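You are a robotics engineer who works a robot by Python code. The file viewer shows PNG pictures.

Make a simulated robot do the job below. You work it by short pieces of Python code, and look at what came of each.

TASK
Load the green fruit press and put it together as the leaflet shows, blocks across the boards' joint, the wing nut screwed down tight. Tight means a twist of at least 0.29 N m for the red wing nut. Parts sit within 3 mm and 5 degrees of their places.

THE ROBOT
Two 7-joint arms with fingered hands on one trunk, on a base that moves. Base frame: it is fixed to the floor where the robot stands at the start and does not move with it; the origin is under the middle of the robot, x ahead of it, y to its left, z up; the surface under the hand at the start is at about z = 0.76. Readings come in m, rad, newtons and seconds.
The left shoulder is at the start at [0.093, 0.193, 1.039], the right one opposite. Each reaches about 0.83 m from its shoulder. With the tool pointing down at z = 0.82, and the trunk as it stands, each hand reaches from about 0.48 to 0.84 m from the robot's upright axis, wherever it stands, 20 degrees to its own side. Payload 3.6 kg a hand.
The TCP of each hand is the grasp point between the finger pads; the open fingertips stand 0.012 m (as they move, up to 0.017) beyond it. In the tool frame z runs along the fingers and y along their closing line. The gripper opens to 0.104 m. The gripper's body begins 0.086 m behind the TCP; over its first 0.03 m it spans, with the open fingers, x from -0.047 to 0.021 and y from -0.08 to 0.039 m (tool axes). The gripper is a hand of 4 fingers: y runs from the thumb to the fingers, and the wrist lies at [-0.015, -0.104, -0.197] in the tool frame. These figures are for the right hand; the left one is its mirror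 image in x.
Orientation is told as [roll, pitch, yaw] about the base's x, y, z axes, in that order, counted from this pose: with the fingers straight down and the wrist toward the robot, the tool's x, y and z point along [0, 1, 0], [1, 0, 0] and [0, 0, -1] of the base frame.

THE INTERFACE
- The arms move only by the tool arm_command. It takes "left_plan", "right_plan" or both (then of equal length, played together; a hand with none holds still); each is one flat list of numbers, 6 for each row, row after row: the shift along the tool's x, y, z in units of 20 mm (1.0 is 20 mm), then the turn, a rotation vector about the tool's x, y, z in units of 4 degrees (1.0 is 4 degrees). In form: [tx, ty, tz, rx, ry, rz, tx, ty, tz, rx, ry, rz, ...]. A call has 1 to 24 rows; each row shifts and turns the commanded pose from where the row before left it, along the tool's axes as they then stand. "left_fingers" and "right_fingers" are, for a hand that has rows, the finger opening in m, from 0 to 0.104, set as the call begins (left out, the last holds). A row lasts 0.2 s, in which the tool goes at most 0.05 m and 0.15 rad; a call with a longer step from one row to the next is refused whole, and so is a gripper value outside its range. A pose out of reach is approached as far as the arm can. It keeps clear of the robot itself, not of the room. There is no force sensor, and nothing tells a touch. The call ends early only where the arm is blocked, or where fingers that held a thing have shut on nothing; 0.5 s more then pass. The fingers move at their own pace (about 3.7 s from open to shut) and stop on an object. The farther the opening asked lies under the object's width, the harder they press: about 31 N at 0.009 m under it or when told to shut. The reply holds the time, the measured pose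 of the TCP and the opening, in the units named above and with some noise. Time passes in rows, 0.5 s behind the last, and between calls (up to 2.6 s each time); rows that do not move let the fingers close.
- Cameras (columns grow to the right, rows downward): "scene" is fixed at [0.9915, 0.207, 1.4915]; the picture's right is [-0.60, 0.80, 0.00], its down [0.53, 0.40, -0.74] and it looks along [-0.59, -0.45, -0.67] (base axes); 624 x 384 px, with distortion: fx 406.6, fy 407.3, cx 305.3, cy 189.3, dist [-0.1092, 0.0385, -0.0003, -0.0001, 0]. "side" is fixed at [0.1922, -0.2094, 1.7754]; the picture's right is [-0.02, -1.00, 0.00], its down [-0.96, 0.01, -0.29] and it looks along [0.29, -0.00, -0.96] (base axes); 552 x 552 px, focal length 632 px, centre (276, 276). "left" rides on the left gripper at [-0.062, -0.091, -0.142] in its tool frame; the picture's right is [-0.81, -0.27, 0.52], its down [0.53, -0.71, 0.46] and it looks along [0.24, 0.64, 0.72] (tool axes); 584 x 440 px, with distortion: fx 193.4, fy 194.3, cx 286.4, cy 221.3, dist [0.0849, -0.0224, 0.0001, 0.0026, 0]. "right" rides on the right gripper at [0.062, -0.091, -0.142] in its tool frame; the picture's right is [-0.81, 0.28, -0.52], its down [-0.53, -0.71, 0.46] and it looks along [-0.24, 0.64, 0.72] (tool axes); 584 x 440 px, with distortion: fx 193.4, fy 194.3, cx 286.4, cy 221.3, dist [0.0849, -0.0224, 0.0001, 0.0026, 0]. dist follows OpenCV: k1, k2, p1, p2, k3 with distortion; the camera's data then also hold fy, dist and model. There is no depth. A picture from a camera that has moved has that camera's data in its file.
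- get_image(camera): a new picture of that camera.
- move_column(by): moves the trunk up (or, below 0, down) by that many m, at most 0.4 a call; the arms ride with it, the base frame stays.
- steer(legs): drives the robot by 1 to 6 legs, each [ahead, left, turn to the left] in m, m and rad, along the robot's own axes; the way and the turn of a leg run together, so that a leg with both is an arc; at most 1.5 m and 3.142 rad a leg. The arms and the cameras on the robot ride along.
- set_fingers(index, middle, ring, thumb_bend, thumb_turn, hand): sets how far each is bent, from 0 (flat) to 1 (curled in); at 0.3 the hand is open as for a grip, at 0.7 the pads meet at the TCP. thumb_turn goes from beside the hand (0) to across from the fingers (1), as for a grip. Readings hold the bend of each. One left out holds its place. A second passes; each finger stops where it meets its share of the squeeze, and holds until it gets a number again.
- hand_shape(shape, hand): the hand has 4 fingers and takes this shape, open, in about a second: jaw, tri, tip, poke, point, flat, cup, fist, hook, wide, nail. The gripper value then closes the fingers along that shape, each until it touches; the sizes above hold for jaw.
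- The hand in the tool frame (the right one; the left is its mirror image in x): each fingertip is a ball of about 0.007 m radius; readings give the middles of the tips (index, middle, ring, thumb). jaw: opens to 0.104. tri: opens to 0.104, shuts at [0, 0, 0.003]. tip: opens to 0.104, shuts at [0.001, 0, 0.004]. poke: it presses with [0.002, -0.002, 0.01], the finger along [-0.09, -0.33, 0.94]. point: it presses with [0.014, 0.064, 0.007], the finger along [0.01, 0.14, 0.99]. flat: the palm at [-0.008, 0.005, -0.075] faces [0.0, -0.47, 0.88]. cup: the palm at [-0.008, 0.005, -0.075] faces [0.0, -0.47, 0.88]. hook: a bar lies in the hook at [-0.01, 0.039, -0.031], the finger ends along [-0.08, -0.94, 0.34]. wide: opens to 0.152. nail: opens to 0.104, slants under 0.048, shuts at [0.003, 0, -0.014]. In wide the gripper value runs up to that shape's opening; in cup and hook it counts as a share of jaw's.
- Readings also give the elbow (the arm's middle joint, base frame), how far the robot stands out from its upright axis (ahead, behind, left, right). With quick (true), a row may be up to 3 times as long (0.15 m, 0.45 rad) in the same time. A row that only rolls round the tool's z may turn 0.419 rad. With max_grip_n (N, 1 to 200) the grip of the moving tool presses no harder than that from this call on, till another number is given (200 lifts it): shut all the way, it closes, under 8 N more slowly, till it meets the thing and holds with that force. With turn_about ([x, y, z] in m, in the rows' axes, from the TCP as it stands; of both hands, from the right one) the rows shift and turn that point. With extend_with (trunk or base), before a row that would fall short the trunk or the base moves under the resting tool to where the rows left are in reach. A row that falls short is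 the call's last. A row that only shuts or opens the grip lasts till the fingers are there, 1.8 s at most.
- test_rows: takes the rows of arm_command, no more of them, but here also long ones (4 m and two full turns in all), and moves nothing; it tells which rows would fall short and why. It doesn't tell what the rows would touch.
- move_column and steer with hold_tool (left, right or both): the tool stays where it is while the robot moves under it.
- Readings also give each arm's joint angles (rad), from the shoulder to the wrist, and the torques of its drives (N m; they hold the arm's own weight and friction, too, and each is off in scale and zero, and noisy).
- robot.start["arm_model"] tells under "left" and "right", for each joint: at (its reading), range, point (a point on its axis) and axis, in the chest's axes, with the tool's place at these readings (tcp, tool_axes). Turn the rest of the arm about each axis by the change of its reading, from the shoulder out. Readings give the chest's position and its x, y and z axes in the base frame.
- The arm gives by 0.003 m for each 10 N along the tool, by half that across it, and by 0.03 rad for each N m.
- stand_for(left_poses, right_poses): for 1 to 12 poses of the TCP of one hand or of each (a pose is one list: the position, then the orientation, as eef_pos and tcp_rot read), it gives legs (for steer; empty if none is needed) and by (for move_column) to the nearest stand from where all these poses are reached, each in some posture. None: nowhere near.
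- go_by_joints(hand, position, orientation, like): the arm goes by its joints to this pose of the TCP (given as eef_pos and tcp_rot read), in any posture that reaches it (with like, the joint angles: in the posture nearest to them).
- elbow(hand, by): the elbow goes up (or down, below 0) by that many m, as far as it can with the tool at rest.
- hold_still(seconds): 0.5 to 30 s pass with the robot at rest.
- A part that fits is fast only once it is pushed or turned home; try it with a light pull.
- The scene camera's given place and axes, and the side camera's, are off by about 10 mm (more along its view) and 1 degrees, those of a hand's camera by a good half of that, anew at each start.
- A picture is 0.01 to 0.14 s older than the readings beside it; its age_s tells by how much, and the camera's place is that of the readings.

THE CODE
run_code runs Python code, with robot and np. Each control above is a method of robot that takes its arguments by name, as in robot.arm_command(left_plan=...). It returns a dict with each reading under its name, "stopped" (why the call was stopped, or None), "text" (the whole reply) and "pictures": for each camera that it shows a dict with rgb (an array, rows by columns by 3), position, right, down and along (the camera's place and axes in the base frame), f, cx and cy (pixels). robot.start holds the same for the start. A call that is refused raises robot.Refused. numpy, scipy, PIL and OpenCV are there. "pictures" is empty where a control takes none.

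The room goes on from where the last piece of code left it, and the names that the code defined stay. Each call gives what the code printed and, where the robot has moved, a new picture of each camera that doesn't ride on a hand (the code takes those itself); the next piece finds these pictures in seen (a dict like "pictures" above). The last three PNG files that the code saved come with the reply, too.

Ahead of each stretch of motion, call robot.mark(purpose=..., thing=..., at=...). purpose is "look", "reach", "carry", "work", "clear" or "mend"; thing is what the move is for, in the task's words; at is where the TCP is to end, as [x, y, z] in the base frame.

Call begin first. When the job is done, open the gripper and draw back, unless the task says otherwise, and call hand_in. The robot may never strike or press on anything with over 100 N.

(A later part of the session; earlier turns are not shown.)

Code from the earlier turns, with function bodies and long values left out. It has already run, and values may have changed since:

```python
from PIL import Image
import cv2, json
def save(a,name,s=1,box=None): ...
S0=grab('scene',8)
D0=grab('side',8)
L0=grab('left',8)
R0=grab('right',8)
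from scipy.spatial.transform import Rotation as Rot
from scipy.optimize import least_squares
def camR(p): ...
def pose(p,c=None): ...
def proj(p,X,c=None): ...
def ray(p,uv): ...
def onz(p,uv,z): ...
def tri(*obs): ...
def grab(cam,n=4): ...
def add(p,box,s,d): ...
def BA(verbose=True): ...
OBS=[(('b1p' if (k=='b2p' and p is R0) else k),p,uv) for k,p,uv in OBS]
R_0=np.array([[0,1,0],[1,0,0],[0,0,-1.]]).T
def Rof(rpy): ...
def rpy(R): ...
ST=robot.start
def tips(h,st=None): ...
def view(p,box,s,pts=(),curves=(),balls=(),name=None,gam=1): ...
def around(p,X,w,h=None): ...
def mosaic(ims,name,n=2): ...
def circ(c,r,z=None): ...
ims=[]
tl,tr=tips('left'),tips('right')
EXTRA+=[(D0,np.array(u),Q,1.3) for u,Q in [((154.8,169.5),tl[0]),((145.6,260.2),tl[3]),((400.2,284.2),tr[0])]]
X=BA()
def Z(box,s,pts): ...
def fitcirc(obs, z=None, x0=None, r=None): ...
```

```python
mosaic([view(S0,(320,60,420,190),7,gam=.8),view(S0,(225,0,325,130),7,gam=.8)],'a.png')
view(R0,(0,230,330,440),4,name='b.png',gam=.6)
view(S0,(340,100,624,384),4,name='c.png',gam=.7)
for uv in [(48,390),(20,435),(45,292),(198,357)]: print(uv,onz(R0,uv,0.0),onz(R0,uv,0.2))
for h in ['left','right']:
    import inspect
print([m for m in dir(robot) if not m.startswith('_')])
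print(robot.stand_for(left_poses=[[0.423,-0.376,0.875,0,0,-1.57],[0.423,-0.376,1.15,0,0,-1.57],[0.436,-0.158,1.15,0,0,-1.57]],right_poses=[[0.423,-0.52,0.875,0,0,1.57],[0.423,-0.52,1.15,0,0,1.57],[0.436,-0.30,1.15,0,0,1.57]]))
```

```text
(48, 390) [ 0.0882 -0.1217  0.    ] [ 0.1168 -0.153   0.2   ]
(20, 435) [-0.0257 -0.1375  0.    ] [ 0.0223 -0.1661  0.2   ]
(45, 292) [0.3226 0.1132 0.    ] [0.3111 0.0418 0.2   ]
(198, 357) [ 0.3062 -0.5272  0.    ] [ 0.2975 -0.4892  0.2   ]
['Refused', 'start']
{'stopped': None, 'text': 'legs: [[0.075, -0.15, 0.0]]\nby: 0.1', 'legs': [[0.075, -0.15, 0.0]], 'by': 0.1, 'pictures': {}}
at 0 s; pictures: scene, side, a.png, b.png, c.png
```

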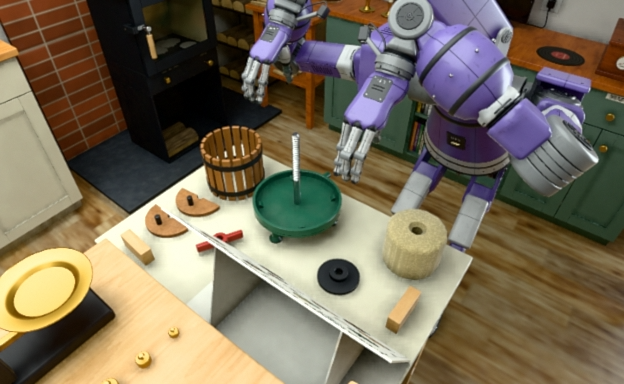

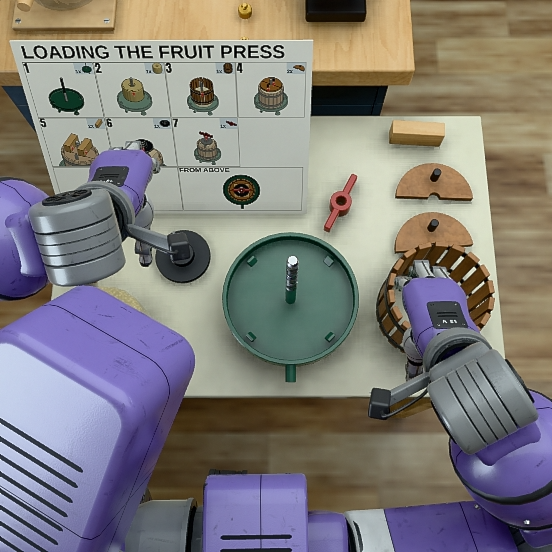

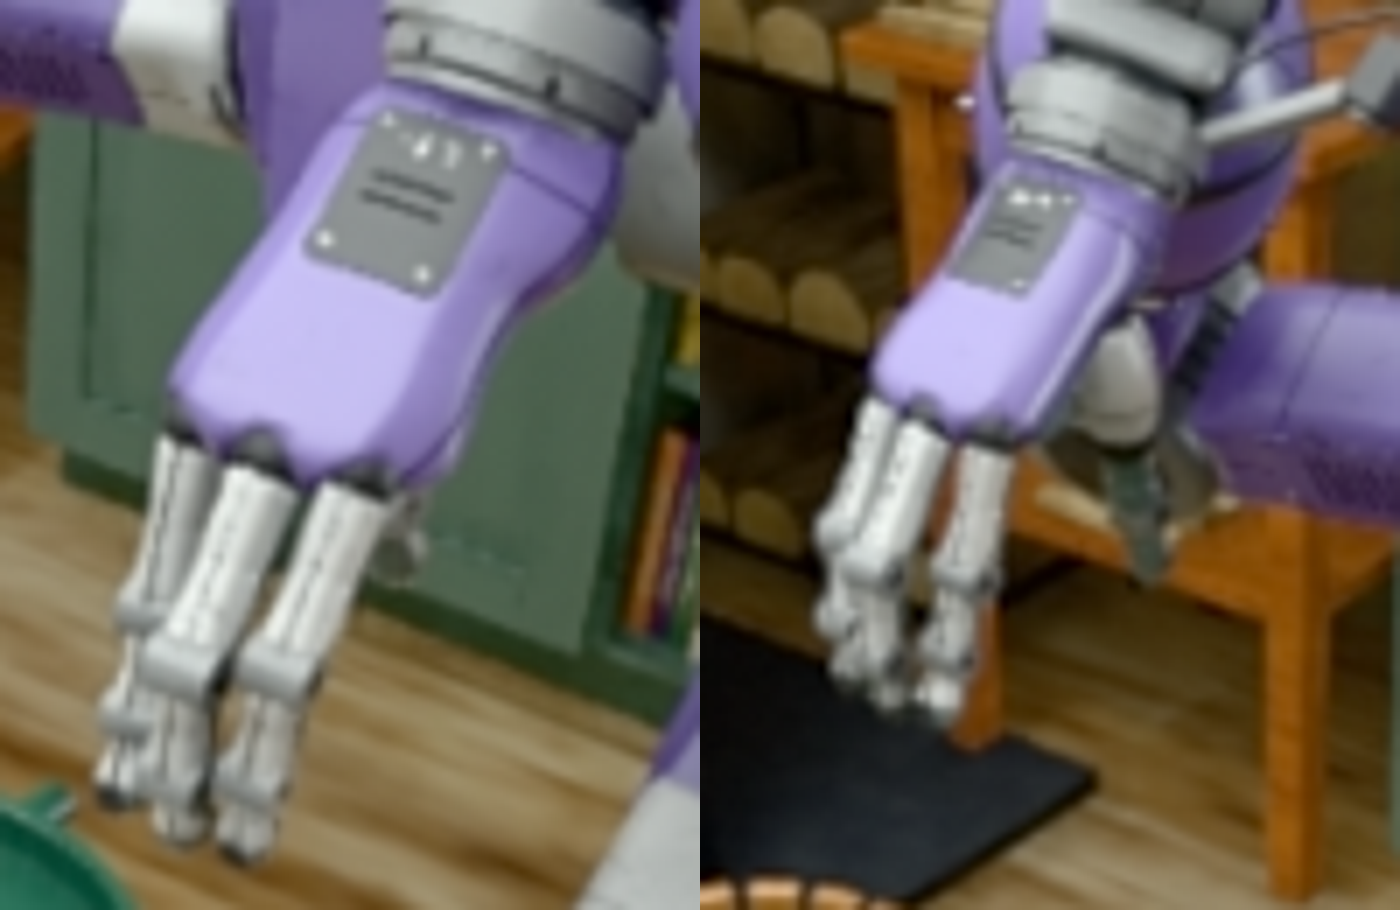

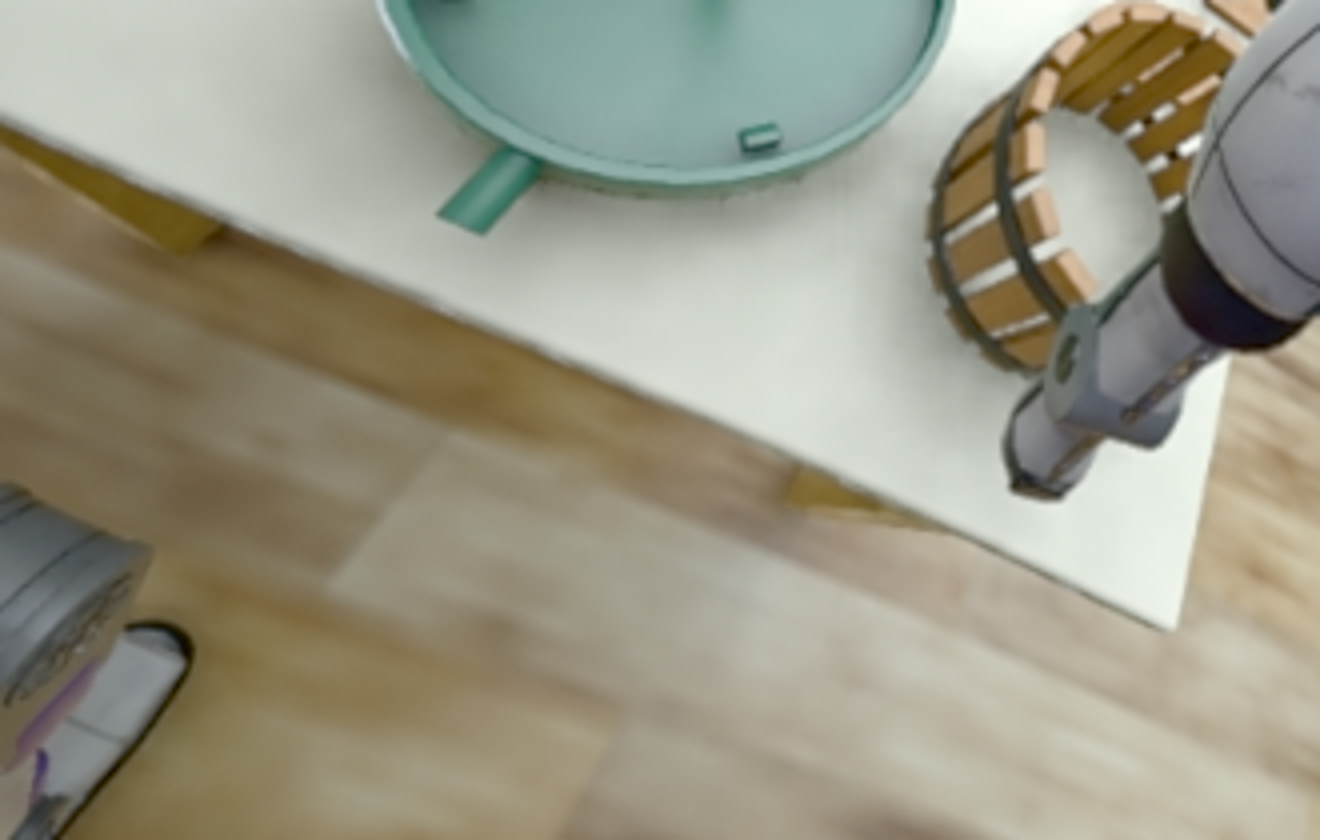

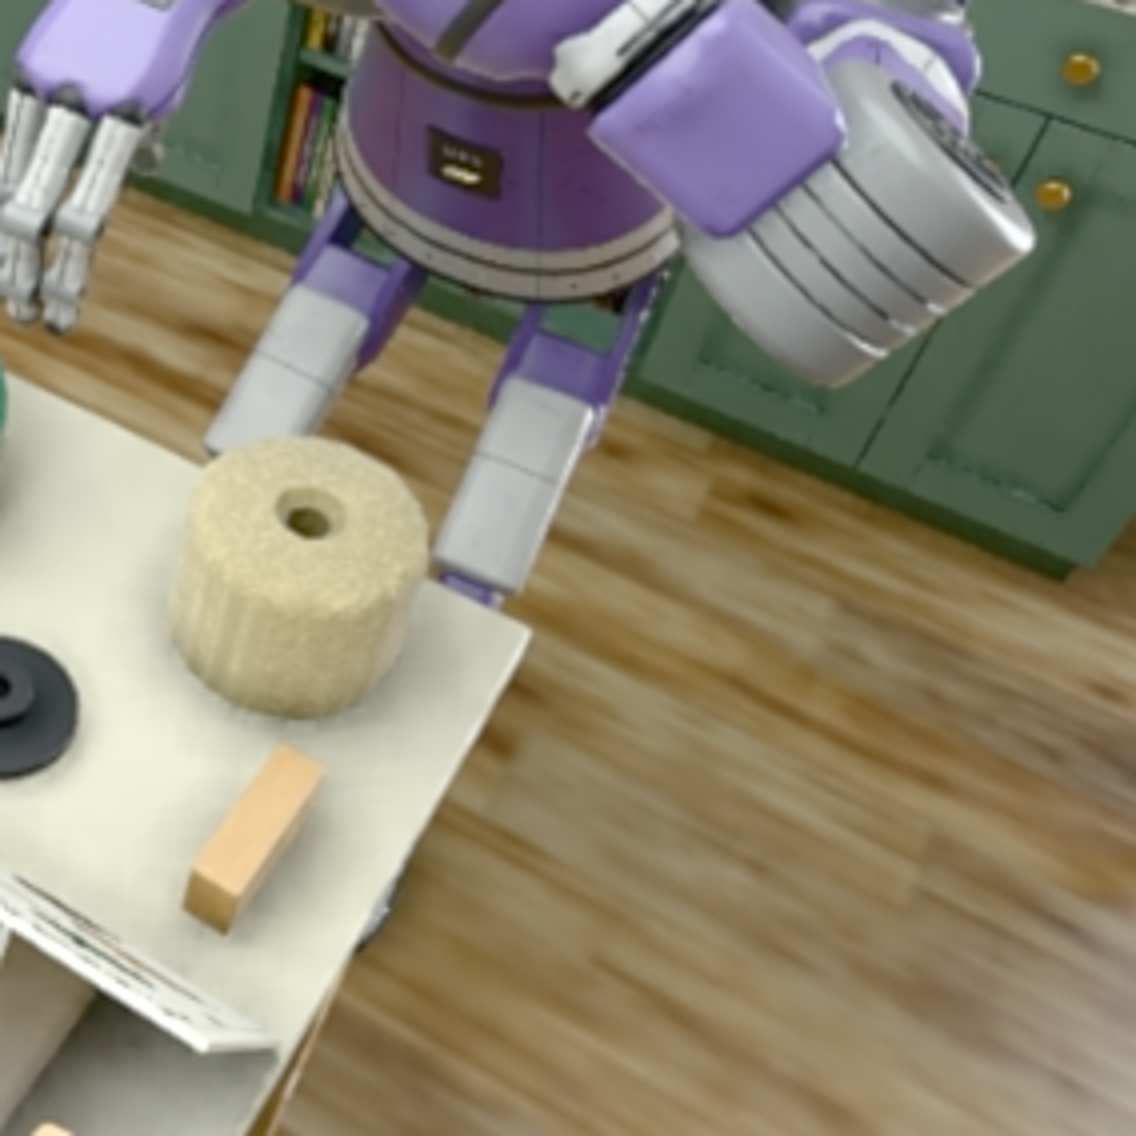

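```python
AM=robot.start['arm_model']
def chest(st=None):
    st=st or ST
    M=np.array(st['chest axes']).T; u,_,vt=np.linalg.svd(M); return np.array(st['chest position']),u@vt
def rotm(a,t):
    K=np.array([[0,-a[2],a[1]],[a[2],0,-a[0]],[-a[1],a[0],0]]); return np.eye(3)+np.sin(t)*K+(1-np.cos(t))*K@K
AMn={h:dict(at=np.array(m['at']),rg=np.array(m['range']),pt=np.array(m['point']),ax=np.array(m['axis'])/np.linalg.norm(m['axis'],axis=1)[:,None],tcp=np.array(m['tcp']),T=np.array(m['tool_axes']).T) for h,m in AM.items()}
def fk(h,q,ch=None):
    m=AMn[h]; t,R=ch or chest(); t=t.copy(); P=[];A=[]
    for i in range(7):
        P.append(R@m['pt'][i]+t); A.append(R@m['ax'][i])
        Ri=rotm(m['ax'][i],q[i]-m['at'][i]); t=t+R@(m['pt'][i]-Ri@m['pt'][i]); R=R@Ri
    return R@m['tcp']+t,R@m['T'],np.array(P),np.array(A)
def ik(h,p,Rt,q0,ch=None,it=60):
    q=np.array(q0,float); rg=AMn[h]['rg']; mid=rg.mean(1); half=(rg[:,1]-rg[:,0])/2
    for k in range(it):
        x,R,P,A=fk(h,q,ch); e=np.r_[p-x,0.25*Rot.from_matrix(Rt@R.T).as_rotvec()]
        J=np.r_[np.cross(A,x-P).T,0.25*A.T]; Jp=J.T@np.linalg.inv(J@J.T+1e-4*np.eye(6))
        g=-0.15*(np.exp((q-rg[:,1])/0.3)-np.exp((rg[:,0]-q)/0.3))*(k<it-8)
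        dq=Jp@e+(np.eye(7)-Jp@J)@g; n=np.abs(dq).max(); dq*=min(1,0.4/(n+1e-9)); q=np.clip(q+dq,rg[:,0],rg[:,1])
    return q,np.linalg.norm(e),np.minimum(q-rg[:,0],rg[:,1]-q).min(),P
def ori(yaw=0,tilt=0,lean=0,h='right'):
    # yaw about vertical; tilt: about the closing line, index side up; lean: about tool x, + lowers the wrist (fingers point ahead)
    s=1 if h=='right' else -1
    return Rot.from_euler('z',yaw,degrees=True).as_matrix()@R_0@Rot.from_euler('x',-lean,degrees=True).as_matrix()@Rot.from_euler('y',s*tilt,degrees=True).as_matrix()
print(ori(0,40,0,'left').T,ori(0,0,20).T,sep='\n')
ch=chest(); print(fk('left',ST['left_joint angles'])[2])
ps=np.array([robot.get_image(camera='left')['pictures']['left']['position'] for i in range(6)]); print(ps)
def chm(by,x=0,y=0):
    pit=np.radians(35.9)*(1-by/0.3); return np.array([x+0.0764*(1-by/.3),y,1.051+by]),Rot.from_euler('y',pit).as_matrix()
def chk(lst,ch,h,q=None):
    q=np.array(ST[h+'_joint angles']) if q is None else q
    for nm,p,R in lst:
        q,e,m,P=ik(h,np.array(p),R,q,ch,120); print(f'{h[0]} {nm:12s} err {e:.4f} marg {m:.2f}',q.round(2),'elb',P[3].round(2),'wr',P[5].round(2))
for by,x,y in [(0.15,0,0),(0.15,0.06,-0.2),(0.25,0.08,-0.2)]:
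    print('---',by,x,y); ch=chm(by,x,y)
    chk([('pulp',(.388,.05,.845),ori(0,42,0,'left')),('pulp up',(.436,-.23,1.11),ori(-20,42,0,'left')),('pulp dn',(.436,-.23,.9),ori(-20,42,0,'left')),('bask',(.423,-.376,.875),ori(-90)),('bask up',(.423,-.376,1.14),ori(-90)),('bask up2',(.436,-.158,1.14),ori(-90)),('blockL',(.528,.10,.785),ori(-90)),('blockL',(.436,-.2,.95),ori(-90)),('plate',(.525,-.05,.775),ori(-30)),('plate up',(.436,-.23,1.04),ori(-40))],ch,'left')
    chk([('bask',(.423,-.52,.875),ori(90)),('bask up',(.423,-.52,1.14),ori(90)),('bask up2',(.436,-.3,1.14),ori(90)),('b1',(.657,-.484,.785),ori(90)),('b1 pl',(.472,-.23,.94),ori(90)),('b2',(.565,-.47,.785),ori(120)),('b2 mid',(.45,-.35,1.0),ori(30)),('b2 pl',(.40,-.23,.94),ori(-66)),('blockR',(.739,-.459,.785),ori(-5)),('nut',(.61,-.32,.78),ori(62)),('nut up',(.436,-.23,1.04),ori(62))],ch,'right')
```

```text
6 ]
 [ 0.3913 -0.1187  1.206 ]
 [ 0.3913 -0.1187  1.206 ]
 [ 0.3913 -0.1187  1.206 ]]
--- 0.15 0 0
l pulp         err 0.0000 marg 0.26 [ 0.85  1.04 -1.26  2.25  0.17 -0.65  1.81] elb [0.16 0.45 1.04] wr [0.28 0.19 0.98]
l pulp up      err 0.0000 marg 0.59 [ 1.84  0.19 -1.36  1.8   1.06 -0.99  1.62] elb [0.37 0.22 1.19] wr [ 0.39 -0.06  1.25]
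l pulp dn      err 0.0000 marg 0.59 [ 1.33  0.19 -1.45  1.68  0.61 -0.77  1.52] elb [0.32 0.22 1.03] wr [ 0.39 -0.06  1.04]
l bask         err 0.0906 marg 0.00 [ 1.55 -0.4  -1.52  0.4   1.6  -0.88 -0.63] elb [0.32 0.04 1.11] wr [ 0.46 -0.2   1.06]
l bask up      err 0.0799 marg 0.00 [ 2.19 -0.4  -1.4   0.34  2.   -1.22 -0.53] elb [0.32 0.04 1.28] wr [ 0.46 -0.2   1.34]
l bask up2     err 0.0000 marg 0.55 [ 2.06  0.15 -1.34  1.46  1.86 -1.21 -0.22] elb [0.36 0.21 1.26] wr [ 0.45 -0.05  1.34]
l blockL       err 0.0000 marg 0.95 [ 1.32  0.57 -1.29  1.19  1.76 -1.05 -1.21] elb [0.3  0.34 1.05] wr [0.54 0.2  0.98]
l blockL       err 0.0000 marg 0.45 [ 1.68  0.05 -1.46  1.44  1.5  -1.01 -0.24] elb [0.36 0.18 1.13] wr [ 0.45 -0.1   1.15]
l plate        err 0.0000 marg 0.73 [ 1.28  0.33 -1.46  1.5   0.55 -0.96  0.82] elb [0.31 0.27 1.02] wr [0.44 0.02 0.97]
l plate up     err 0.0000 marg 0.32 [ 1.99 -0.08 -1.54  1.58  1.13 -1.24  1.06] elb [0.36 0.14 1.23] wr [ 0.37 -0.15  1.24]
r bask         err 0.0000 marg 0.28 [ 1.37  1.1  -1.1   0.63  1.99 -1.73 -2.09] elb [ 0.21 -0.46  1.13] wr [ 0.44 -0.62  1.07]
r bask up      err 0.0258 marg 0.00 [ 2.39  1.06 -1.98  0.55  2.28 -2.01 -1.89] elb [ 0.22 -0.45  1.27] wr [ 0.44 -0.62  1.34]
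r bask up2     err 0.0000 marg 0.33 [ 2.06  1.2  -1.35  1.55  2.23 -1.67 -1.05] elb [ 0.19 -0.47  1.23] wr [ 0.45 -0.4   1.34]
r b1           err 0.1567 marg 0.04 [ 1.57  0.58 -1.18  0.08  1.89 -1.63 -2.15] elb [ 0.29 -0.39  1.11] wr [ 0.55 -0.5   1.04]
r b1 pl        err 0.5430 marg 0.00 [ 1.9  -0.4  -1.52  0.03  1.53 -1.97 -3.  ] elb [ 0.33 -0.04  1.2 ] wr [0.61 0.05 1.21]
r b2           err 0.6192 marg 0.00 [ 1.72 -0.4  -1.48  0.03  1.54 -1.78 -3.  ] elb [ 0.33 -0.04  1.15] wr [0.6  0.05 1.1 ]
r b2 mid       err 0.9389 marg 0.00 [ 2.56 -0.4  -1.48  0.03  1.53 -1.74 -3.  ] elb [ 0.27 -0.04  1.37] wr [0.49 0.05 1.54]
r b2 pl        err 0.5844 marg 0.00 [ 1.18 -0.4  -1.65  0.03  1.43 -1.32 -3.  ] elb [ 0.27 -0.04  1.01] wr [0.48 0.05 0.84]
r blockR       err 0.8438 marg 0.00 [ 1.35 -0.4  -1.74  0.03  1.39 -1.16 -3.  ] elb [ 0.29 -0.04  1.05] wr [0.53 0.05 0.91]
r nut          err 0.7408 marg 0.00 [ 1.88 -0.4  -1.38  0.03  1.72 -1.88 -3.  ] elb [ 0.33 -0.04  1.2 ] wr [0.61 0.05 1.19]
r nut up       err 0.6583 marg 0.00 [ 2.04 -0.4  -1.57  0.03  1.52 -2.01 -3.  ] elb [ 0.33 -0.04  1.24] wr [0.6  0.05 1.28]
--- 0.15 0.06 -0.2
l pulp         err 0.0000 marg 0.36 [ 1.09  1.65 -1.68  2.15  0.98  0.12  1.01] elb [0.12 0.31 1.19] wr [0.28 0.19 0.98]
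l pulp up      err 0.0000 marg 0.14 [ 1.72  0.88 -1.18  2.37  1.28 -0.98  1.48] elb [0.34 0.21 1.17] wr [ 0.39 -0.06  1.25]
l pulp dn      err 0.0000 marg 0.28 [ 1.14  0.86 -1.32  2.23  0.7  -0.68  1.34] elb [0.29 0.21 1.05] wr [ 0.39 -0.06  1.04]
l bask         err 0.0000 marg 0.57 [ 1.5   0.17 -1.55  1.73  1.2  -0.94 -0.01] elb [0.41 0.02 1.08] wr [ 0.44 -0.27  1.07]
l bask up      err 0.0000 marg 0.54 [ 2.09  0.14 -1.33  1.7   1.78 -1.16  0.05] elb [0.42 0.01 1.26] wr [ 0.44 -0.27  1.34]
l bask up2     err 0.0000 marg 0.48 [ 1.97  0.79 -1.18  2.03  2.   -1.31 -0.26] elb [0.35 0.2  1.23] wr [ 0.45 -0.05  1.34]
l blockL       err 0.0000 marg 0.81 [ 1.16  0.99 -1.14  1.25  1.95 -1.2  -1.58] elb [0.27 0.24 1.08] wr [0.54 0.2  0.98]
l blockL       err 0.0000 marg 0.41 [ 1.54  0.72 -1.34  2.11  1.51 -1.07 -0.26] elb [0.36 0.18 1.12] wr [ 0.45 -0.1   1.15]
l plate        err 0.0000 marg 0.60 [ 1.05  0.94 -1.27  1.91  0.63 -0.79  0.61] elb [0.26 0.23 1.05] wr [0.44 0.02 0.97]
l plate up     err 0.0000 marg 0.18 [ 1.98  0.57 -1.5   2.33  1.14 -1.3   1.14] elb [0.39 0.14 1.22] wr [ 0.37 -0.15  1.24]
r bask         err 0.0000 marg 0.69 [ 0.48  1.31 -0.35  1.82  1.91 -1.29 -1.36] elb [ 0.16 -0.69  1.11] wr [ 0.44 -0.62  1.07]
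r bask up      err 0.0000 marg 0.43 [-0.02  1.78  0.63  1.79  2.43 -1.55 -1.15] elb [ 0.17 -0.69  1.26] wr [ 0.44 -0.62  1.34]
r bask up2     err 0.0000 marg 0.39 [-0.57  2.17  1.22  2.04  2.38 -1.07 -0.65] elb [ 0.28 -0.63  1.31] wr [ 0.45 -0.4   1.34]
r b1           err 0.2116 marg 0.00 [-1.15  2.57  0.88  0.49  2.86 -1.25 -2.  ] elb [ 0.39 -0.54  1.21] wr [ 0.67 -0.62  1.16]
r b1 pl        err 0.0000 marg 0.09 [-0.93  2.47  0.97  1.98  2.08 -0.54 -0.66] elb [ 0.37 -0.57  1.26] wr [ 0.49 -0.33  1.14]
r b2           err 0.1038 marg 0.00 [-1.15  2.57  0.65  0.85  2.86 -1.26 -2.35] elb [ 0.39 -0.55  1.2 ] wr [ 0.65 -0.56  1.07]
r b2 mid       err 0.0509 marg 0.00 [-0.09  2.57  0.05  2.48  2.86  0.27 -0.48] elb [ 0.25 -0.56  1.43] wr [ 0.36 -0.44  1.19]
r b2 pl        err 0.5669 marg 0.00 [-1.15  2.57  1.7   2.51  2.86  2.01 -1.95] elb [ 0.39 -0.54  1.23] wr [ 0.31 -0.26  1.24]
r blockR       err 0.2599 marg 0.00 [-1.09  2.57 -0.04  1.27  2.86  0.18  0.18] elb [ 0.38 -0.56  1.21] wr [ 0.51 -0.63  0.96]
r nut          err 0.0795 marg 0.00 [-1.15  2.57  0.8   1.36  2.57 -0.29 -1.08] elb [ 0.39 -0.54  1.2 ] wr [ 0.59 -0.43  1.03]
r nut up       err 0.0000 marg 0.19 [-0.65  2.36  1.06  2.32  1.55 -0.65  0.48] elb [ 0.32 -0.6   1.32] wr [ 0.4  -0.33  1.24]
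--- 0.25 0.08 -0.2
l pulp         err 0.1928 marg 0.00 [ 1.49  1.26 -2.57  1.85 -1.64 -0.5   3.  ] elb [0.22 0.28 1.25] wr [0.3  0.19 1.  ]
l pulp up      err 0.0000 marg 0.16 [ 1.56  0.91 -1.65  2.36  0.9  -0.66  1.62] elb [0.32 0.22 1.27] wr [ 0.39 -0.06  1.25]
l pulp dn      err 0.0000 marg 0.55 [ 0.88  0.79 -1.53  1.96  0.47 -0.41  1.43] elb [0.28 0.19 1.13] wr [ 0.39 -0.06  1.04]
l bask         err 0.0000 marg 0.53 [ 1.11  0.13 -1.63  1.51  1.13 -0.78 -0.19] elb [0.38 0.01 1.13] wr [ 0.44 -0.27  1.07]
l bask up      err 0.0000 marg 0.57 [ 1.68  0.17 -1.46  1.79  1.56 -1.04  0.07] elb [0.43 0.02 1.3 ] wr [ 0.44 -0.27  1.34]
l bask up2     err 0.0000 marg 0.39 [ 1.59  0.85 -1.33  2.12  1.81 -1.13 -0.33] elb [0.34 0.21 1.29] wr [ 0.45 -0.05  1.34]
l blockL       err 0.0000 marg 0.77 [ 0.84  0.73 -1.06  0.81  1.9  -1.19 -1.86] elb [0.29 0.18 1.12] wr [0.54 0.2  0.98]
l blockL       err 0.0000 marg 0.54 [ 1.07  0.68 -1.35  1.97  1.32 -0.98 -0.41] elb [0.33 0.17 1.16] wr [ 0.45 -0.1   1.15]
l plate        err 0.0000 marg 0.94 [ 0.61  0.76 -1.15  1.58  0.54 -0.61  0.45] elb [0.24 0.19 1.09] wr [0.44 0.02 0.97]
l plate up     err 0.0000 marg 0.21 [ 1.37  0.57 -1.5   2.31  0.76 -1.33  1.06] elb [0.38 0.14 1.22] wr [ 0.37 -0.15  1.24]
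r bask         err 0.0000 marg 0.76 [ 0.26  1.09 -0.45  1.6   1.74 -1.25 -1.52] elb [ 0.16 -0.66  1.15] wr [ 0.44 -0.62  1.07]
r bask up      err 0.0000 marg 0.48 [ 0.82  1.45 -0.53  1.88  2.14 -1.52 -1.14] elb [ 0.17 -0.7   1.28] wr [ 0.44 -0.62  1.34]
r bask up2     err 0.0000 marg 0.38 [ 1.4   0.99 -1.11  2.14  1.85 -1.26 -0.47] elb [ 0.3  -0.64  1.26] wr [ 0.45 -0.4   1.34]
r b1           err 0.0744 marg 0.00 [ 1.14  0.3  -1.08  0.03  1.86 -1.35 -2.12] elb [ 0.36 -0.51  1.14] wr [ 0.61 -0.56  1.01]
r b1 pl        err 0.6242 marg 0.00 [ 1.99 -0.4  -1.43  0.03  1.54 -1.84 -3.  ] elb [ 0.37 -0.24  1.39] wr [ 0.63 -0.15  1.47]
r b2           err 0.5404 marg 0.00 [ 1.54 -0.4  -1.34  0.03  1.62 -1.72 -3.  ] elb [ 0.39 -0.24  1.27] wr [ 0.66 -0.15  1.23]
r b2 mid       err 1.0411 marg 0.00 [ 2.97 -0.4  -1.07  0.03  1.86 -2.01 -3.  ] elb [ 0.17 -0.25  1.57] wr [ 0.26 -0.15  1.83]
r b2 pl        err 0.9231 marg 0.00 [ 2.39 -0.4  -1.47  0.03  1.5  -1.16 -3.  ] elb [ 0.32 -0.24  1.48] wr [ 0.53 -0.15  1.66]
r blockR       err 1.2664 marg 0.00 [ 2.95 -0.4  -1.6   0.03  1.36 -1.86 -3.  ] elb [ 0.19 -0.24  1.56] wr [ 0.27 -0.15  1.83]
r nut          err 1.0595 marg 0.00 [ 2.35 -0.4  -1.85  0.03  1.08 -1.8  -2.98] elb [ 0.31 -0.24  1.49] wr [ 0.49 -0.15  1.69]
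r nut up       err 0.6961 marg 0.00 [ 2.   -0.4  -1.44  0.03  1.49 -1.81 -3.  ] elb [ 0.37 -0.24  1.39] wr [ 0.63 -0.15  1.47]
at 0 s; pictures: none, as the robot has not moved
```

```python
def ik(h,p,Rt,q0,ch=None,it=60):
    rg=AMn[h]['rg']; ch=ch or chest(); q0=np.clip(q0,rg[:,0]+1e-3,rg[:,1]-1e-3)
    def f(q):
        x,R,P,A=fk(h,q,ch)
        return np.r_[x-p,0.25*Rot.from_matrix(R@Rt.T).as_rotvec(),0.004*(np.exp((q-rg[:,1])/0.4)-np.exp((rg[:,0]-q)/0.4))]
    def J(q):
        x,R,P,A=fk(h,q,ch)
        return np.r_[np.cross(A,x-P).T,0.25*A.T,np.diag(0.01*(np.exp((q-rg[:,1])/0.4)+np.exp((rg[:,0]-q)/0.4)))]
    s=least_squares(f,q0,J,bounds=(rg[:,0],rg[:,1]),max_nfev=it); q=s.x
    return q,np.linalg.norm(s.fun[:6]),np.minimum(q-rg[:,0],rg[:,1]-q).min(),fk(h,q,ch)[2]
QN=np.array([1.0,0.8,-0.9,1.6,1.2,-1.1,0.])
def chk(lst,ch,h):
    for nm,p,R in lst:
        q,e,m,P=ik(h,np.array(p),R,QN,ch); print(f'{h[0]} {nm:10s} err {e:.3f} marg {m:.2f}',q.round(2),'elb',P[3].round(2),'wr',P[5].round(2))
print(ori(0,40,0,'left').T,ori(0,0,20).T,sep='\n')
RL=[('b1',(.657,-.484,.785),ori(90)),('b1 t',(.657,-.484,.785),ori(55,15)),('b1 0',(.657,-.484,.785),ori(-45)),('b1 pl',(.472,-.23,.94),ori(90)),('b2',(.565,-.47,.785),ori(96)),('b2',(.565,-.47,.785),ori(126)),('b2 pl',(.40,-.23,.94),ori(-60)),('b2 pl',(.40,-.23,.94),ori(-90)),('blockR',(.739,-.459,.785),ori(-5)),('nut',(.61,-.32,.78),ori(62)),('nut up',(.436,-.23,1.04),ori(62))]
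for by,x,y in [(0.0,0.05,-0.2),(0.1,0.1,-0.2),(0.1,0.1,-0.3)]:
    print('---',by,x,y); chk(RL,chm(by,x,y),'right')
print(robot.stand_for(right_poses=[list(p)+list(rpy(R)) for n,p,R in [RL[0],RL[3],RL[4],RL[7],RL[8]]])['text'])
```

```text
[[ 0.      0.766  -0.6428]
 [ 1.      0.      0.    ]
 [ 0.     -0.6428 -0.766 ]]
[[ 0.      1.      0.    ]
 [ 0.9397  0.      0.342 ]
 [ 0.342   0.     -0.9397]]
--- 0.0 0.05 -0.2
r b1         err 0.000 marg 0.54 [ 2.01  0.77 -1.39  0.88  2.08 -1.47 -1.52] elb [ 0.38 -0.59  1.  ] wr [ 0.67 -0.59  0.98]
r b1 t       err 0.000 marg 0.68 [ 1.88  0.85 -1.2   0.99  1.98 -1.33 -0.85] elb [ 0.36 -0.61  0.98] wr [ 0.65 -0.61  0.97]
r b1 0       err 0.000 marg 0.52 [ 2.17  0.88 -1.71  1.73  0.88 -1.48  1.72] elb [ 0.36 -0.62  1.03] wr [ 0.57 -0.42  0.98]
r b1 pl      err 0.000 marg 0.47 [ 2.15  0.76 -1.18  2.05  1.88 -1.28 -0.26] elb [ 0.39 -0.59  1.04] wr [ 0.49 -0.33  1.14]
r b2         err 0.000 marg 0.63 [ 1.91  1.07 -1.34  1.46  2.07 -1.38 -1.37] elb [ 0.31 -0.65  1.  ] wr [ 0.59 -0.57  0.98]
r b2         err 0.000 marg 0.40 [ 2.15  0.89 -1.69  1.24  2.21 -1.61 -1.88] elb [ 0.36 -0.62  1.03] wr [ 0.64 -0.55  0.98]
r b2 pl      err 0.000 marg 0.08 [ 2.88  0.16 -1.73  2.19  1.99 -1.81  2.92] elb [ 0.39 -0.42  1.23] wr [ 0.33 -0.15  1.14]
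r b2 pl      err 0.030 marg 0.00 [ 2.97  0.08 -1.96  1.91  2.28 -1.76  3.  ] elb [ 0.38 -0.39  1.25] wr [ 0.41 -0.13  1.14]
r blockR     err 0.000 marg 0.90 [ 1.9   0.79 -1.28  1.38  0.93 -1.11  0.74] elb [ 0.37 -0.59  0.98] wr [ 0.63 -0.46  0.98]
r nut        err 0.000 marg 0.80 [ 1.78  0.84 -1.18  1.72  1.5  -1.05 -0.32] elb [ 0.36 -0.61  0.96] wr [ 0.57 -0.42  0.98]
r nut up     err 0.000 marg 0.34 [ 2.38  0.73 -1.02  2.18  1.8  -1.44  0.47] elb [ 0.38 -0.58  1.1 ] wr [ 0.4  -0.33  1.24]
--- 0.1 0.1 -0.2
r b1         err 0.000 marg 0.67 [ 1.54  0.78 -1.27  0.93  2.   -1.34 -1.6 ] elb [ 0.39 -0.59  1.05] wr [ 0.67 -0.59  0.98]
r b1 t       err 0.000 marg 0.80 [ 1.4   0.84 -1.07  1.    1.91 -1.21 -0.96] elb [ 0.37 -0.61  1.03] wr [ 0.65 -0.61  0.97]
r b1 0       err 0.000 marg 0.61 [ 1.67  0.88 -1.65  1.72  0.66 -1.4   1.83] elb [ 0.38 -0.62  1.07] wr [ 0.57 -0.42  0.98]
r b1 pl      err 0.000 marg 0.31 [ 1.8   0.84 -1.37  2.21  1.66 -1.06 -0.26] elb [ 0.39 -0.61  1.11] wr [ 0.49 -0.33  1.14]
r b2         err 0.000 marg 0.78 [ 1.4   1.06 -1.25  1.46  1.97 -1.23 -1.48] elb [ 0.32 -0.65  1.05] wr [ 0.59 -0.57  0.98]
r b2         err 0.000 marg 0.55 [ 1.68  0.9  -1.61  1.26  2.1  -1.46 -1.96] elb [ 0.37 -0.62  1.08] wr [ 0.64 -0.55  0.98]
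r b2 pl      err 0.001 marg 0.00 [ 2.95 -0.21 -2.13  2.31  2.04 -1.15  3.  ] elb [ 0.35 -0.3   1.38] wr [ 0.34 -0.15  1.14]
r b2 pl      err 0.010 marg 0.00 [ 2.97 -0.29 -2.28  2.09  2.47 -1.16  3.  ] elb [ 0.35 -0.28  1.37] wr [ 0.4  -0.12  1.14]
r blockR     err 0.000 marg 1.01 [ 1.38  0.77 -1.12  1.4   0.72 -1.    0.78] elb [ 0.38 -0.59  1.02] wr [ 0.63 -0.46  0.98]
r nut        err 0.000 marg 0.80 [ 1.37  0.85 -1.25  1.71  1.37 -0.85 -0.36] elb [ 0.36 -0.61  1.02] wr [ 0.57 -0.42  0.98]
r nut up     err 0.000 marg 0.06 [ 2.09  0.86 -1.26  2.46  1.57 -1.21  0.58] elb [ 0.39 -0.61  1.17] wr [ 0.4  -0.33  1.24]
--- 0.1 0.1 -0.3
r b1         err 0.000 marg 0.81 [ 1.53  0.71 -1.28  1.14  1.9  -1.2  -1.34] elb [ 0.4  -0.67  1.04] wr [ 0.67 -0.59  0.98]
r b1 t       err 0.000 marg 0.95 [ 1.41  0.77 -1.14  1.23  1.8  -1.05 -0.68] elb [ 0.38 -0.69  1.02] wr [ 0.65 -0.61  0.97]
r b1 0       err 0.000 marg 0.52 [ 1.81  0.62 -1.84  1.7   0.76 -1.49  2.05] elb [ 0.43 -0.65  1.09] wr [ 0.57 -0.42  0.98]
r b1 pl      err 0.000 marg 0.44 [ 1.85  0.51 -1.45  2.08  1.51 -1.03 -0.02] elb [ 0.45 -0.62  1.11] wr [ 0.49 -0.33  1.14]
r b2         err 0.000 marg 0.90 [ 1.44  0.93 -1.3   1.61  1.84 -1.11 -1.2 ] elb [ 0.35 -0.73  1.04] wr [ 0.59 -0.57  0.98]
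r b2         err 0.000 marg 0.65 [ 1.65  0.77 -1.55  1.39  2.03 -1.36 -1.72] elb [ 0.4  -0.69  1.06] wr [ 0.64 -0.55  0.98]
r b2 pl      err 0.000 marg 0.00 [ 2.75 -0.36 -1.97  1.96  2.07 -1.42  3.  ] elb [ 0.38 -0.36  1.33] wr [ 0.34 -0.15  1.14]
r b2 pl      err 0.021 marg 0.00 [ 2.88 -0.4  -2.15  1.8   2.53 -1.33  3.  ] elb [ 0.36 -0.35  1.35] wr [ 0.4  -0.14  1.15]
r blockR     err 0.000 marg 0.90 [ 1.46  0.6  -1.26  1.43  0.62 -1.11  1.01] elb [ 0.41 -0.65  1.01] wr [ 0.63 -0.46  0.98]
r nut        err 0.000 marg 0.83 [ 1.44  0.62 -1.35  1.68  1.17 -0.86 -0.07] elb [ 0.4  -0.65  1.01] wr [ 0.57 -0.42  0.98]
r nut up     err 0.000 marg 0.21 [ 2.16  0.48 -1.37  2.3   1.41 -1.22  0.83] elb [ 0.45 -0.61  1.2 ] wr [ 0.4  -0.33  1.24]
legs: [[0.15, -0.225, 0.0]]
by: 0.1
at 0 s; pictures: scene, side
```

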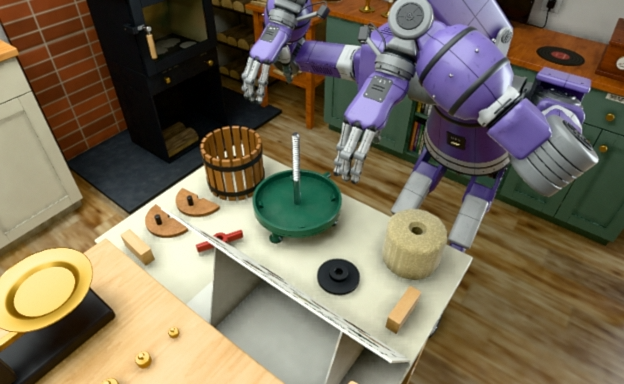

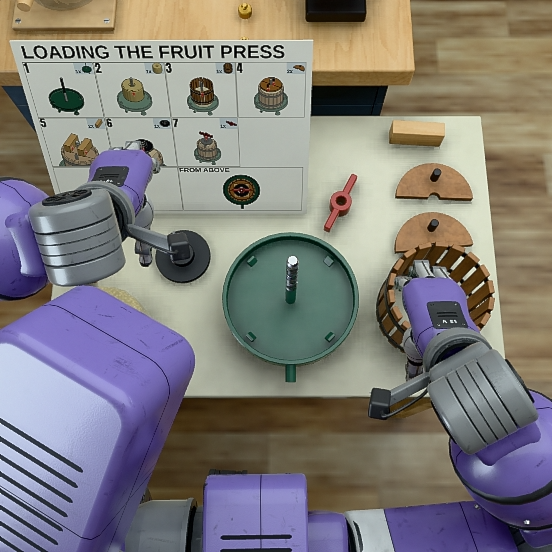

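```python
def show(r,hs=('left','right')):
    global ST
    if 'left_eef_pos' in r: ST=r
    print('t',r.get('t'),'stopped',r['stopped'],'base',r.get('robot x, y, heading'),'chest',r.get('chest position'))
    for h in hs: print(h,r[h+'_eef_pos'],np.degrees(r[h+'_tcp_rot']).round(1),'w',r[h+'_width'],r[h+'_shape'],'q',r[h+'_joint angles'],'\n   tips',r[h+'_fingertips'],'tau',r[h+'_joint torques'])
robot.mark(purpose='reach',thing='pulp',at=[0.388,0.05,0.85])
r=robot.move_column(by=0.18,hold_tool='both'); print(r['text']); ST=r
```

```text
t: 3.3
left_eef_pos: [0.4805, -0.0561, 1.0615]
left_tcp_rot: [0.0, 0.001, 0.0]
left_width: 0.1038
left_shape: jaw
left_bend: [0.3, 0.3, 0.3, 0.3, 0.97]
left_fingertips: [[-0.0066, 0.0584, 0.0032], [0.0107, 0.0593, 0.0031], [0.0283, 0.0598, 0.0], [-0.0001, -0.0582, 0.0022]]
left_joint angles: [1.977, 0.26, -1.421, 1.897, 0.958, -1.726, 1.539]
left_joint torques: [15.28, 0.87, 5.98, -0.05, -0.64, -0.14, -0.14]
left_elbow: [0.3691, 0.2431, 1.2164]
right_eef_pos: [0.3419, -0.3654, 1.0279]
right_tcp_rot: [0.0, -0.001, -0.001]
right_width: 0.1036
right_shape: jaw
right_bend: [0.3, 0.3, 0.3, 0.3, 0.97]
right_fingertips: [[0.0061, 0.0575, 0.0029], [-0.012, 0.0589, 0.0042], [-0.0281, 0.0595, 0.0002], [0.0003, -0.0594, 0.0025]]
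right_joint angles: [0.209, 0.84, 0.75, 2.45, 1.098, -1.775, 0.293]
right_joint torques: [3.93, 10.1, 4.09, 1.68, -0.05, 0.63, 0.16]
right_elbow: [0.0408, -0.4398, 1.0197]
trunk travel left (down, up): [-0.447, 0.089]
robot x, y, heading: [0.0011, 0.0006, 0.001]
stands out: [0.558, 0.26, 0.3, 0.511]
chest position: [0.0411, 0.0009, 1.2234]
chest axes: [[0.9153, 0.0, -0.4028], [0.0, 1.0, 0.0], [0.4028, 0.0, 0.9153]]
at 3 s; pictures: scene, side
```

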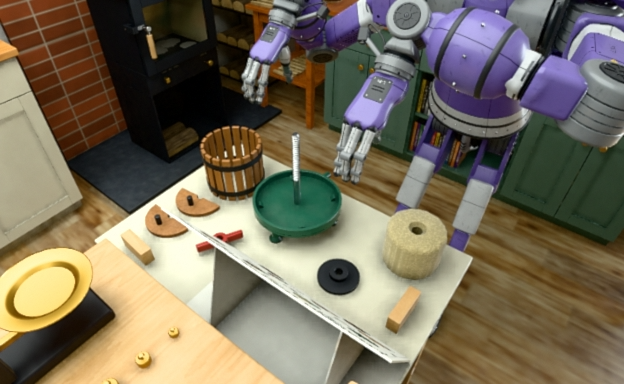

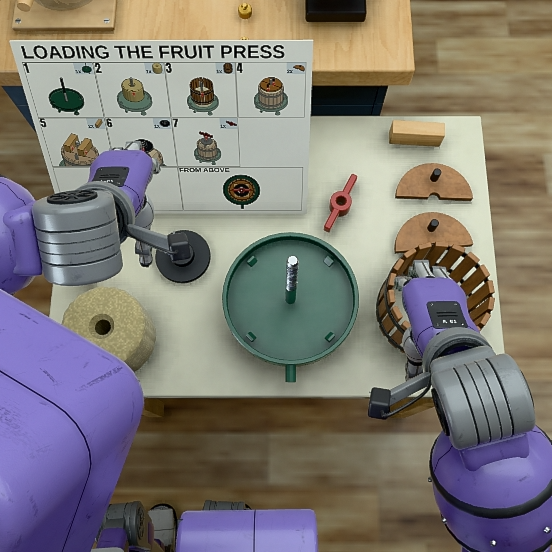

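```python
D1=grab('side',8)
def chm(by,x=0,y=0,hd=0):
    pit=np.radians(35.9-by/0.18*12.15); Rz=Rot.from_euler('z',hd,degrees=True).as_matrix()
    return np.array([x,y,0])+Rz@np.array([0.0764-0.0353*by/.18,0,1.051+by*0.957]),Rz@Rot.from_euler('y',pit).as_matrix()
def yawscan(h,p,ch,yaws,tilt=0):
    q=QN.copy(); o=[]
    for y in yaws:
        q,e,m,P=ik(h,np.array(p),ori(y,tilt,0,h),q,ch); o.append(f'{y}:{m:.2f}' if e<0.001 else f'{y}:X')
    return ' '.join(o)
for by,x,y in [(0.18,0.0,-0.05),(0.18,0.06,-0.05),(0.18,0.12,-0.05),(0.18,0.06,-0.15),(0.18,0.1,-0.15),(0.18,0.1,-0.2),(0.1,0.06,-0.15),(0.1,0.06,-0.2),(0.0,0.04,-0.15),(0.0,0.1,-0.05)]:
    ch=chm(by,x,y); print('---',by,x,y)
    print(' pick b2',yawscan('right',(.565,-.472,.788),ch,[0,90,110,120,130,140,150,160,180],15))
    print(' place  ',yawscan('right',(.40,-.23,.94),ch,[0,-20,-30,-40,-50,-60,-70,-80,-90],15))
    print(' b1',yawscan('right',(.657,-.484,.788),ch,[0,30,60,90],10),' blk',yawscan('right',(.739,-.459,.788),ch,[-5]),' L bask',yawscan('left',(.423,-.376,.875),ch,[-90]),yawscan('left',(.423,-.376,1.14),ch,[-90]))
print('pulp side',fitcirc([(D1,[np.array(u) for u in [(89,326),(102,312.5),(115.5,326),(102,339)]])],z=.858,x0=[.388,.05,.02,.855]))
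view(D1,(50,275,170,395),8,curves=[circ((.388,.05),.0186,.858),circ((.388,.05),.0615,.855),circ((.388,.05),.0615,.763)],name='a.png');
```

```text
--- 0.18 0.0 -0.05
 pick b2 0:0.98 90:X 110:X 120:X 130:X 140:X 150:X 160:X 180:X
 place   0:0.06 -20:X -30:X -40:X -50:0.01 -60:0.06 -70:0.05 -80:X -90:X
 b1 0:X 30:X 60:X 90:X  blk -5:X  L bask -90:X -90:X
--- 0.18 0.06 -0.05
 pick b2 0:1.20 90:X 110:X 120:X 130:X 140:X 150:X 160:X 180:X
 place   0:X -20:X -30:X -40:X -50:X -60:X -70:X -80:X -90:X
 b1 0:0.80 30:X 60:X 90:X  blk -5:X  L bask -90:0.06 -90:0.06
--- 0.18 0.12 -0.05
 pick b2 0:0.98 90:X 110:X 120:X 130:X 140:X 150:X 160:0.20 180:0.14
 place   0:X -20:X -30:X -40:X -50:X -60:X -70:X -80:X -90:X
 b1 0:1.16 30:0.70 60:X 90:X  blk -5:0.96  L bask -90:0.09 -90:0.08
--- 0.18 0.06 -0.15
 pick b2 0:0.92 90:X 110:X 120:X 130:X 140:X 150:X 160:X 180:X
 place   0:X -20:X -30:X -40:X -50:X -60:X -70:X -80:X -90:X
 b1 0:1.16 30:0.74 60:X 90:X  blk -5:0.75  L bask -90:0.41 -90:0.40
--- 0.18 0.1 -0.15
 pick b2 0:0.77 90:0.54 110:0.38 120:0.32 130:0.28 140:0.27 150:0.27 160:0.29 180:0.32
 place   0:X -20:X -30:X -40:X -50:X -60:X -70:X -80:X -90:X
 b1 0:1.11 30:1.04 60:0.38 90:X  blk -5:1.07  L bask -90:0.42 -90:0.40
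--- 0.18 0.1 -0.2
 pick b2 0:0.68 90:0.63 110:0.48 120:0.41 130:0.37 140:0.33 150:0.32 160:0.31 180:0.33
 place   0:X -20:X -30:X -40:X -50:X -60:X -70:X -80:X -90:X
 b1 0:1.02 30:1.18 60:0.71 90:X  blk -5:1.06  L bask -90:0.58 -90:0.55
--- 0.1 0.06 -0.15
 pick b2 0:0.69 90:0.47 110:0.30 120:0.24 130:0.19 140:0.18 150:0.18 160:0.19 180:0.23
 place   0:X -20:X -30:X -40:X -50:X -60:X -70:X -80:X -90:X
 b1 0:1.05 30:1.05 60:0.49 90:X  blk -5:1.08  L bask -90:0.42 -90:0.36
--- 0.1 0.06 -0.2
 pick b2 0:0.59 90:0.55 110:0.39 120:0.32 130:0.27 140:0.24 150:0.22 160:0.22 180:0.24
 place   0:X -20:X -30:X -40:X -50:X -60:X -70:X -80:X -90:X
 b1 0:0.96 30:1.12 60:0.76 90:X  blk -5:1.05  L bask -90:0.57 -90:0.51
--- 0.0 0.04 -0.15
 pick b2 0:0.57 90:0.39 110:0.23 120:0.18 130:0.13 140:0.11 150:0.10 160:0.10 180:0.13
 place   0:X -20:X -30:X -40:X -50:X -60:X -70:X -80:X -90:X
 b1 0:0.94 30:0.93 60:0.59 90:X  blk -5:0.92  L bask -90:0.41 -90:0.26
--- 0.0 0.1 -0.05
 pick b2 0:0.64 90:0.30 110:0.19 120:0.15 130:0.13 140:0.12 150:0.11 160:0.12 180:0.13
 place   0:X -20:X -30:X -40:X -50:X -60:X -70:X -80:X -90:X
 b1 0:0.95 30:0.85 60:0.49 90:X  blk -5:0.98  L bask -90:0.08 -90:X
pulp side (array([0.3886, 0.0486, 0.0198, 0.855 ]), 0.13522682996052302)
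at 3 s; pictures: a.png
```

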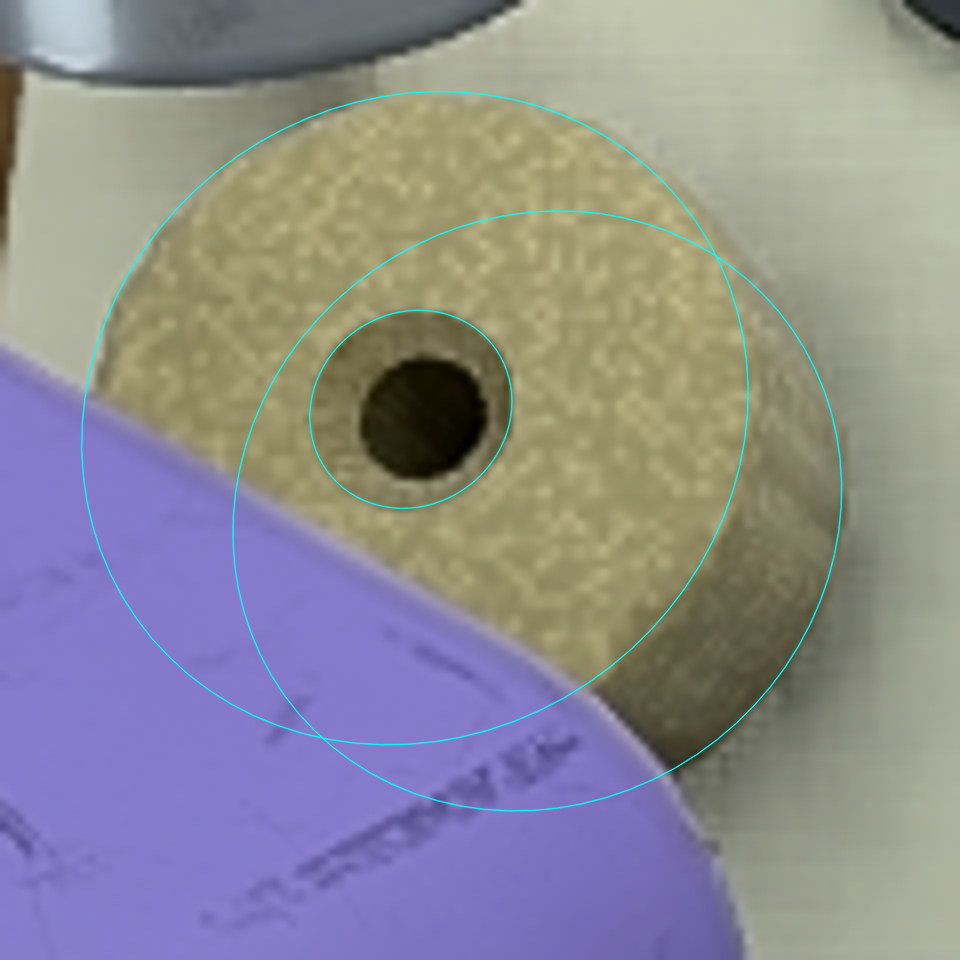

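```python
import itertools,time
def marg(h,p,R,ch,q0=QN):
    q,e,m,P=ik(h,np.array(p),R,q0,ch,25); return (m if e<0.001 else -e*10),q
t0=time.time()
for x,y in [(-0.04,-0.2),(0.0,-0.15),(0.0,-0.25),(0.0,-0.35),(0.03,-0.2),(0.03,-0.3),(0.03,-0.42),(0.06,-0.42)]:
    print('---',x,y)
    for by in [0.0,0.1]:
        print(' R pick by',by,yawscan('right',(.565,-.472,.788),chm(by,x,y),[60,96,110,125,140,160,180],0))
    for by in [0.1,0.22]:
        print(' R place by',by,yawscan('right',(.40,-.23,.94),chm(by,x,y),[20,-6,-26,-46,-61,-76,-90],0))
    if y<-0.29:
        print(' L pick',yawscan('left',(.565,-.472,.788),chm(.1,x,y),[-40,-84,-110,-130,-150,-170],0))
        print(' L place',yawscan('left',(.40,-.23,.94),chm(.18,x,y),[-30,4,24,44,64,90],0))
print(time.time()-t0)
```

```text
--- -0.04 -0.2
 R pick by 0.0 60:0.86 96:0.49 110:0.32 125:X 140:X 160:X 180:X
 R pick by 0.1 60:0.95 96:X 110:X 125:X 140:X 160:X 180:X
 R place by 0.1 20:0.20 -6:0.24 -26:0.33 -46:0.36 -61:0.27 -76:0.14 -90:0.06
 R place by 0.22 20:0.36 -6:0.39 -26:0.42 -46:0.36 -61:0.25 -76:0.10 -90:0.00
--- 0.0 -0.15
 R pick by 0.0 60:0.82 96:0.49 110:0.36 125:0.22 140:0.11 160:0.02 180:X
 R pick by 0.1 60:0.93 96:0.52 110:X 125:X 140:X 160:X 180:X
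 R place by 0.1 20:0.00 -6:0.01 -26:0.10 -46:0.22 -61:0.16 -76:0.04 -90:0.00
 R place by 0.22 20:0.17 -6:0.18 -26:0.25 -46:0.30 -61:0.14 -76:0.00 -90:X
--- 0.0 -0.25
 R pick by 0.0 60:0.89 96:0.63 110:0.50 125:0.37 140:0.26 160:0.14 180:0.08
 R pick by 0.1 60:1.04 96:0.69 110:0.54 125:0.38 140:X 160:X 180:X
 R place by 0.1 20:0.16 -6:0.23 -26:0.34 -46:0.30 -61:0.15 -76:0.06 -90:0.01
 R place by 0.22 20:0.31 -6:0.38 -26:0.37 -46:0.28 -61:0.12 -76:0.00 -90:X
--- 0.0 -0.35
 R pick by 0.0 60:0.80 96:0.73 110:0.60 125:0.46 140:0.34 160:0.19 180:0.10
 R pick by 0.1 60:1.00 96:0.80 110:0.65 125:0.49 140:0.31 160:X 180:X
 R place by 0.1 20:0.42 -6:0.35 -26:0.23 -46:0.13 -61:0.07 -76:0.01 -90:X
 R place by 0.22 20:0.55 -6:0.36 -26:0.23 -46:0.13 -61:0.07 -76:0.02 -90:X
 L pick -40:0.56 -84:0.48 -110:X -130:X -150:X -170:X
 L place -30:0.10 4:0.05 24:0.11 44:0.21 64:0.13 90:X
--- 0.03 -0.2
 R pick by 0.0 60:0.83 96:0.60 110:0.48 125:0.37 140:0.27 160:0.18 180:0.13
 R pick by 0.1 60:1.03 96:0.67 110:0.54 125:0.41 140:0.30 160:0.20 180:0.08
 R place by 0.1 20:X -6:0.02 -26:0.13 -46:0.19 -61:0.05 -76:0.00 -90:0.00
 R place by 0.22 20:0.13 -6:0.18 -26:0.27 -46:0.19 -61:0.02 -76:X -90:X
--- 0.03 -0.3
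 R pick by 0.0 60:0.69 96:0.72 110:0.60 125:0.48 140:0.37 160:0.26 180:0.18
 R pick by 0.1 60:0.89 96:0.80 110:0.66 125:0.53 140:0.41 160:0.28 180:0.20
 R place by 0.1 20:0.19 -6:0.30 -26:0.34 -46:0.23 -61:0.10 -76:0.02 -90:0.00
 R place by 0.22 20:0.34 -6:0.41 -26:0.33 -46:0.22 -61:0.06 -76:X -90:X
 L pick -40:0.44 -84:0.40 -110:0.15 -130:X -150:X -170:X
 L place -30:0.02 4:0.02 24:0.10 44:0.21 64:0.00 90:X
--- 0.03 -0.42
 R pick by 0.0 60:0.67 96:0.82 110:0.70 125:0.57 140:0.44 160:0.29 180:0.18
 R pick by 0.1 60:0.86 96:0.90 110:0.76 125:0.61 140:0.46 160:0.27 180:X
 R place by 0.1 20:0.28 -6:0.12 -26:0.01 -46:X -61:X -76:X -90:X
 R place by 0.22 20:0.32 -6:0.14 -26:0.02 -46:X -61:X -76:X -90:X
 L pick -40:0.80 -84:0.75 -110:0.60 -130:0.42 -150:X -170:X
 L place -30:0.03 4:X 24:X 44:0.02 64:0.13 90:X
--- 0.06 -0.42
 R pick by 0.0 60:0.54 96:0.83 110:0.74 125:0.62 140:0.50 160:0.36 180:0.26
 R pick by 0.1 60:0.73 96:0.94 110:0.81 125:0.67 140:0.54 160:0.39 180:0.28
 R place by 0.1 20:0.24 -6:0.08 -26:X -46:X -61:X -76:X -90:X
 R place by 0.22 20:0.29 -6:0.11 -26:0.00 -46:X -61:X -76:X -90:X
 L pick -40:0.74 -84:0.81 -110:0.69 -130:0.54 -150:0.36 -170:X
 L place -30:X 4:X 24:X 44:X 64:0.04 90:X
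3.171788215637207
at 3 s; pictures: none, as the robot has not moved
```

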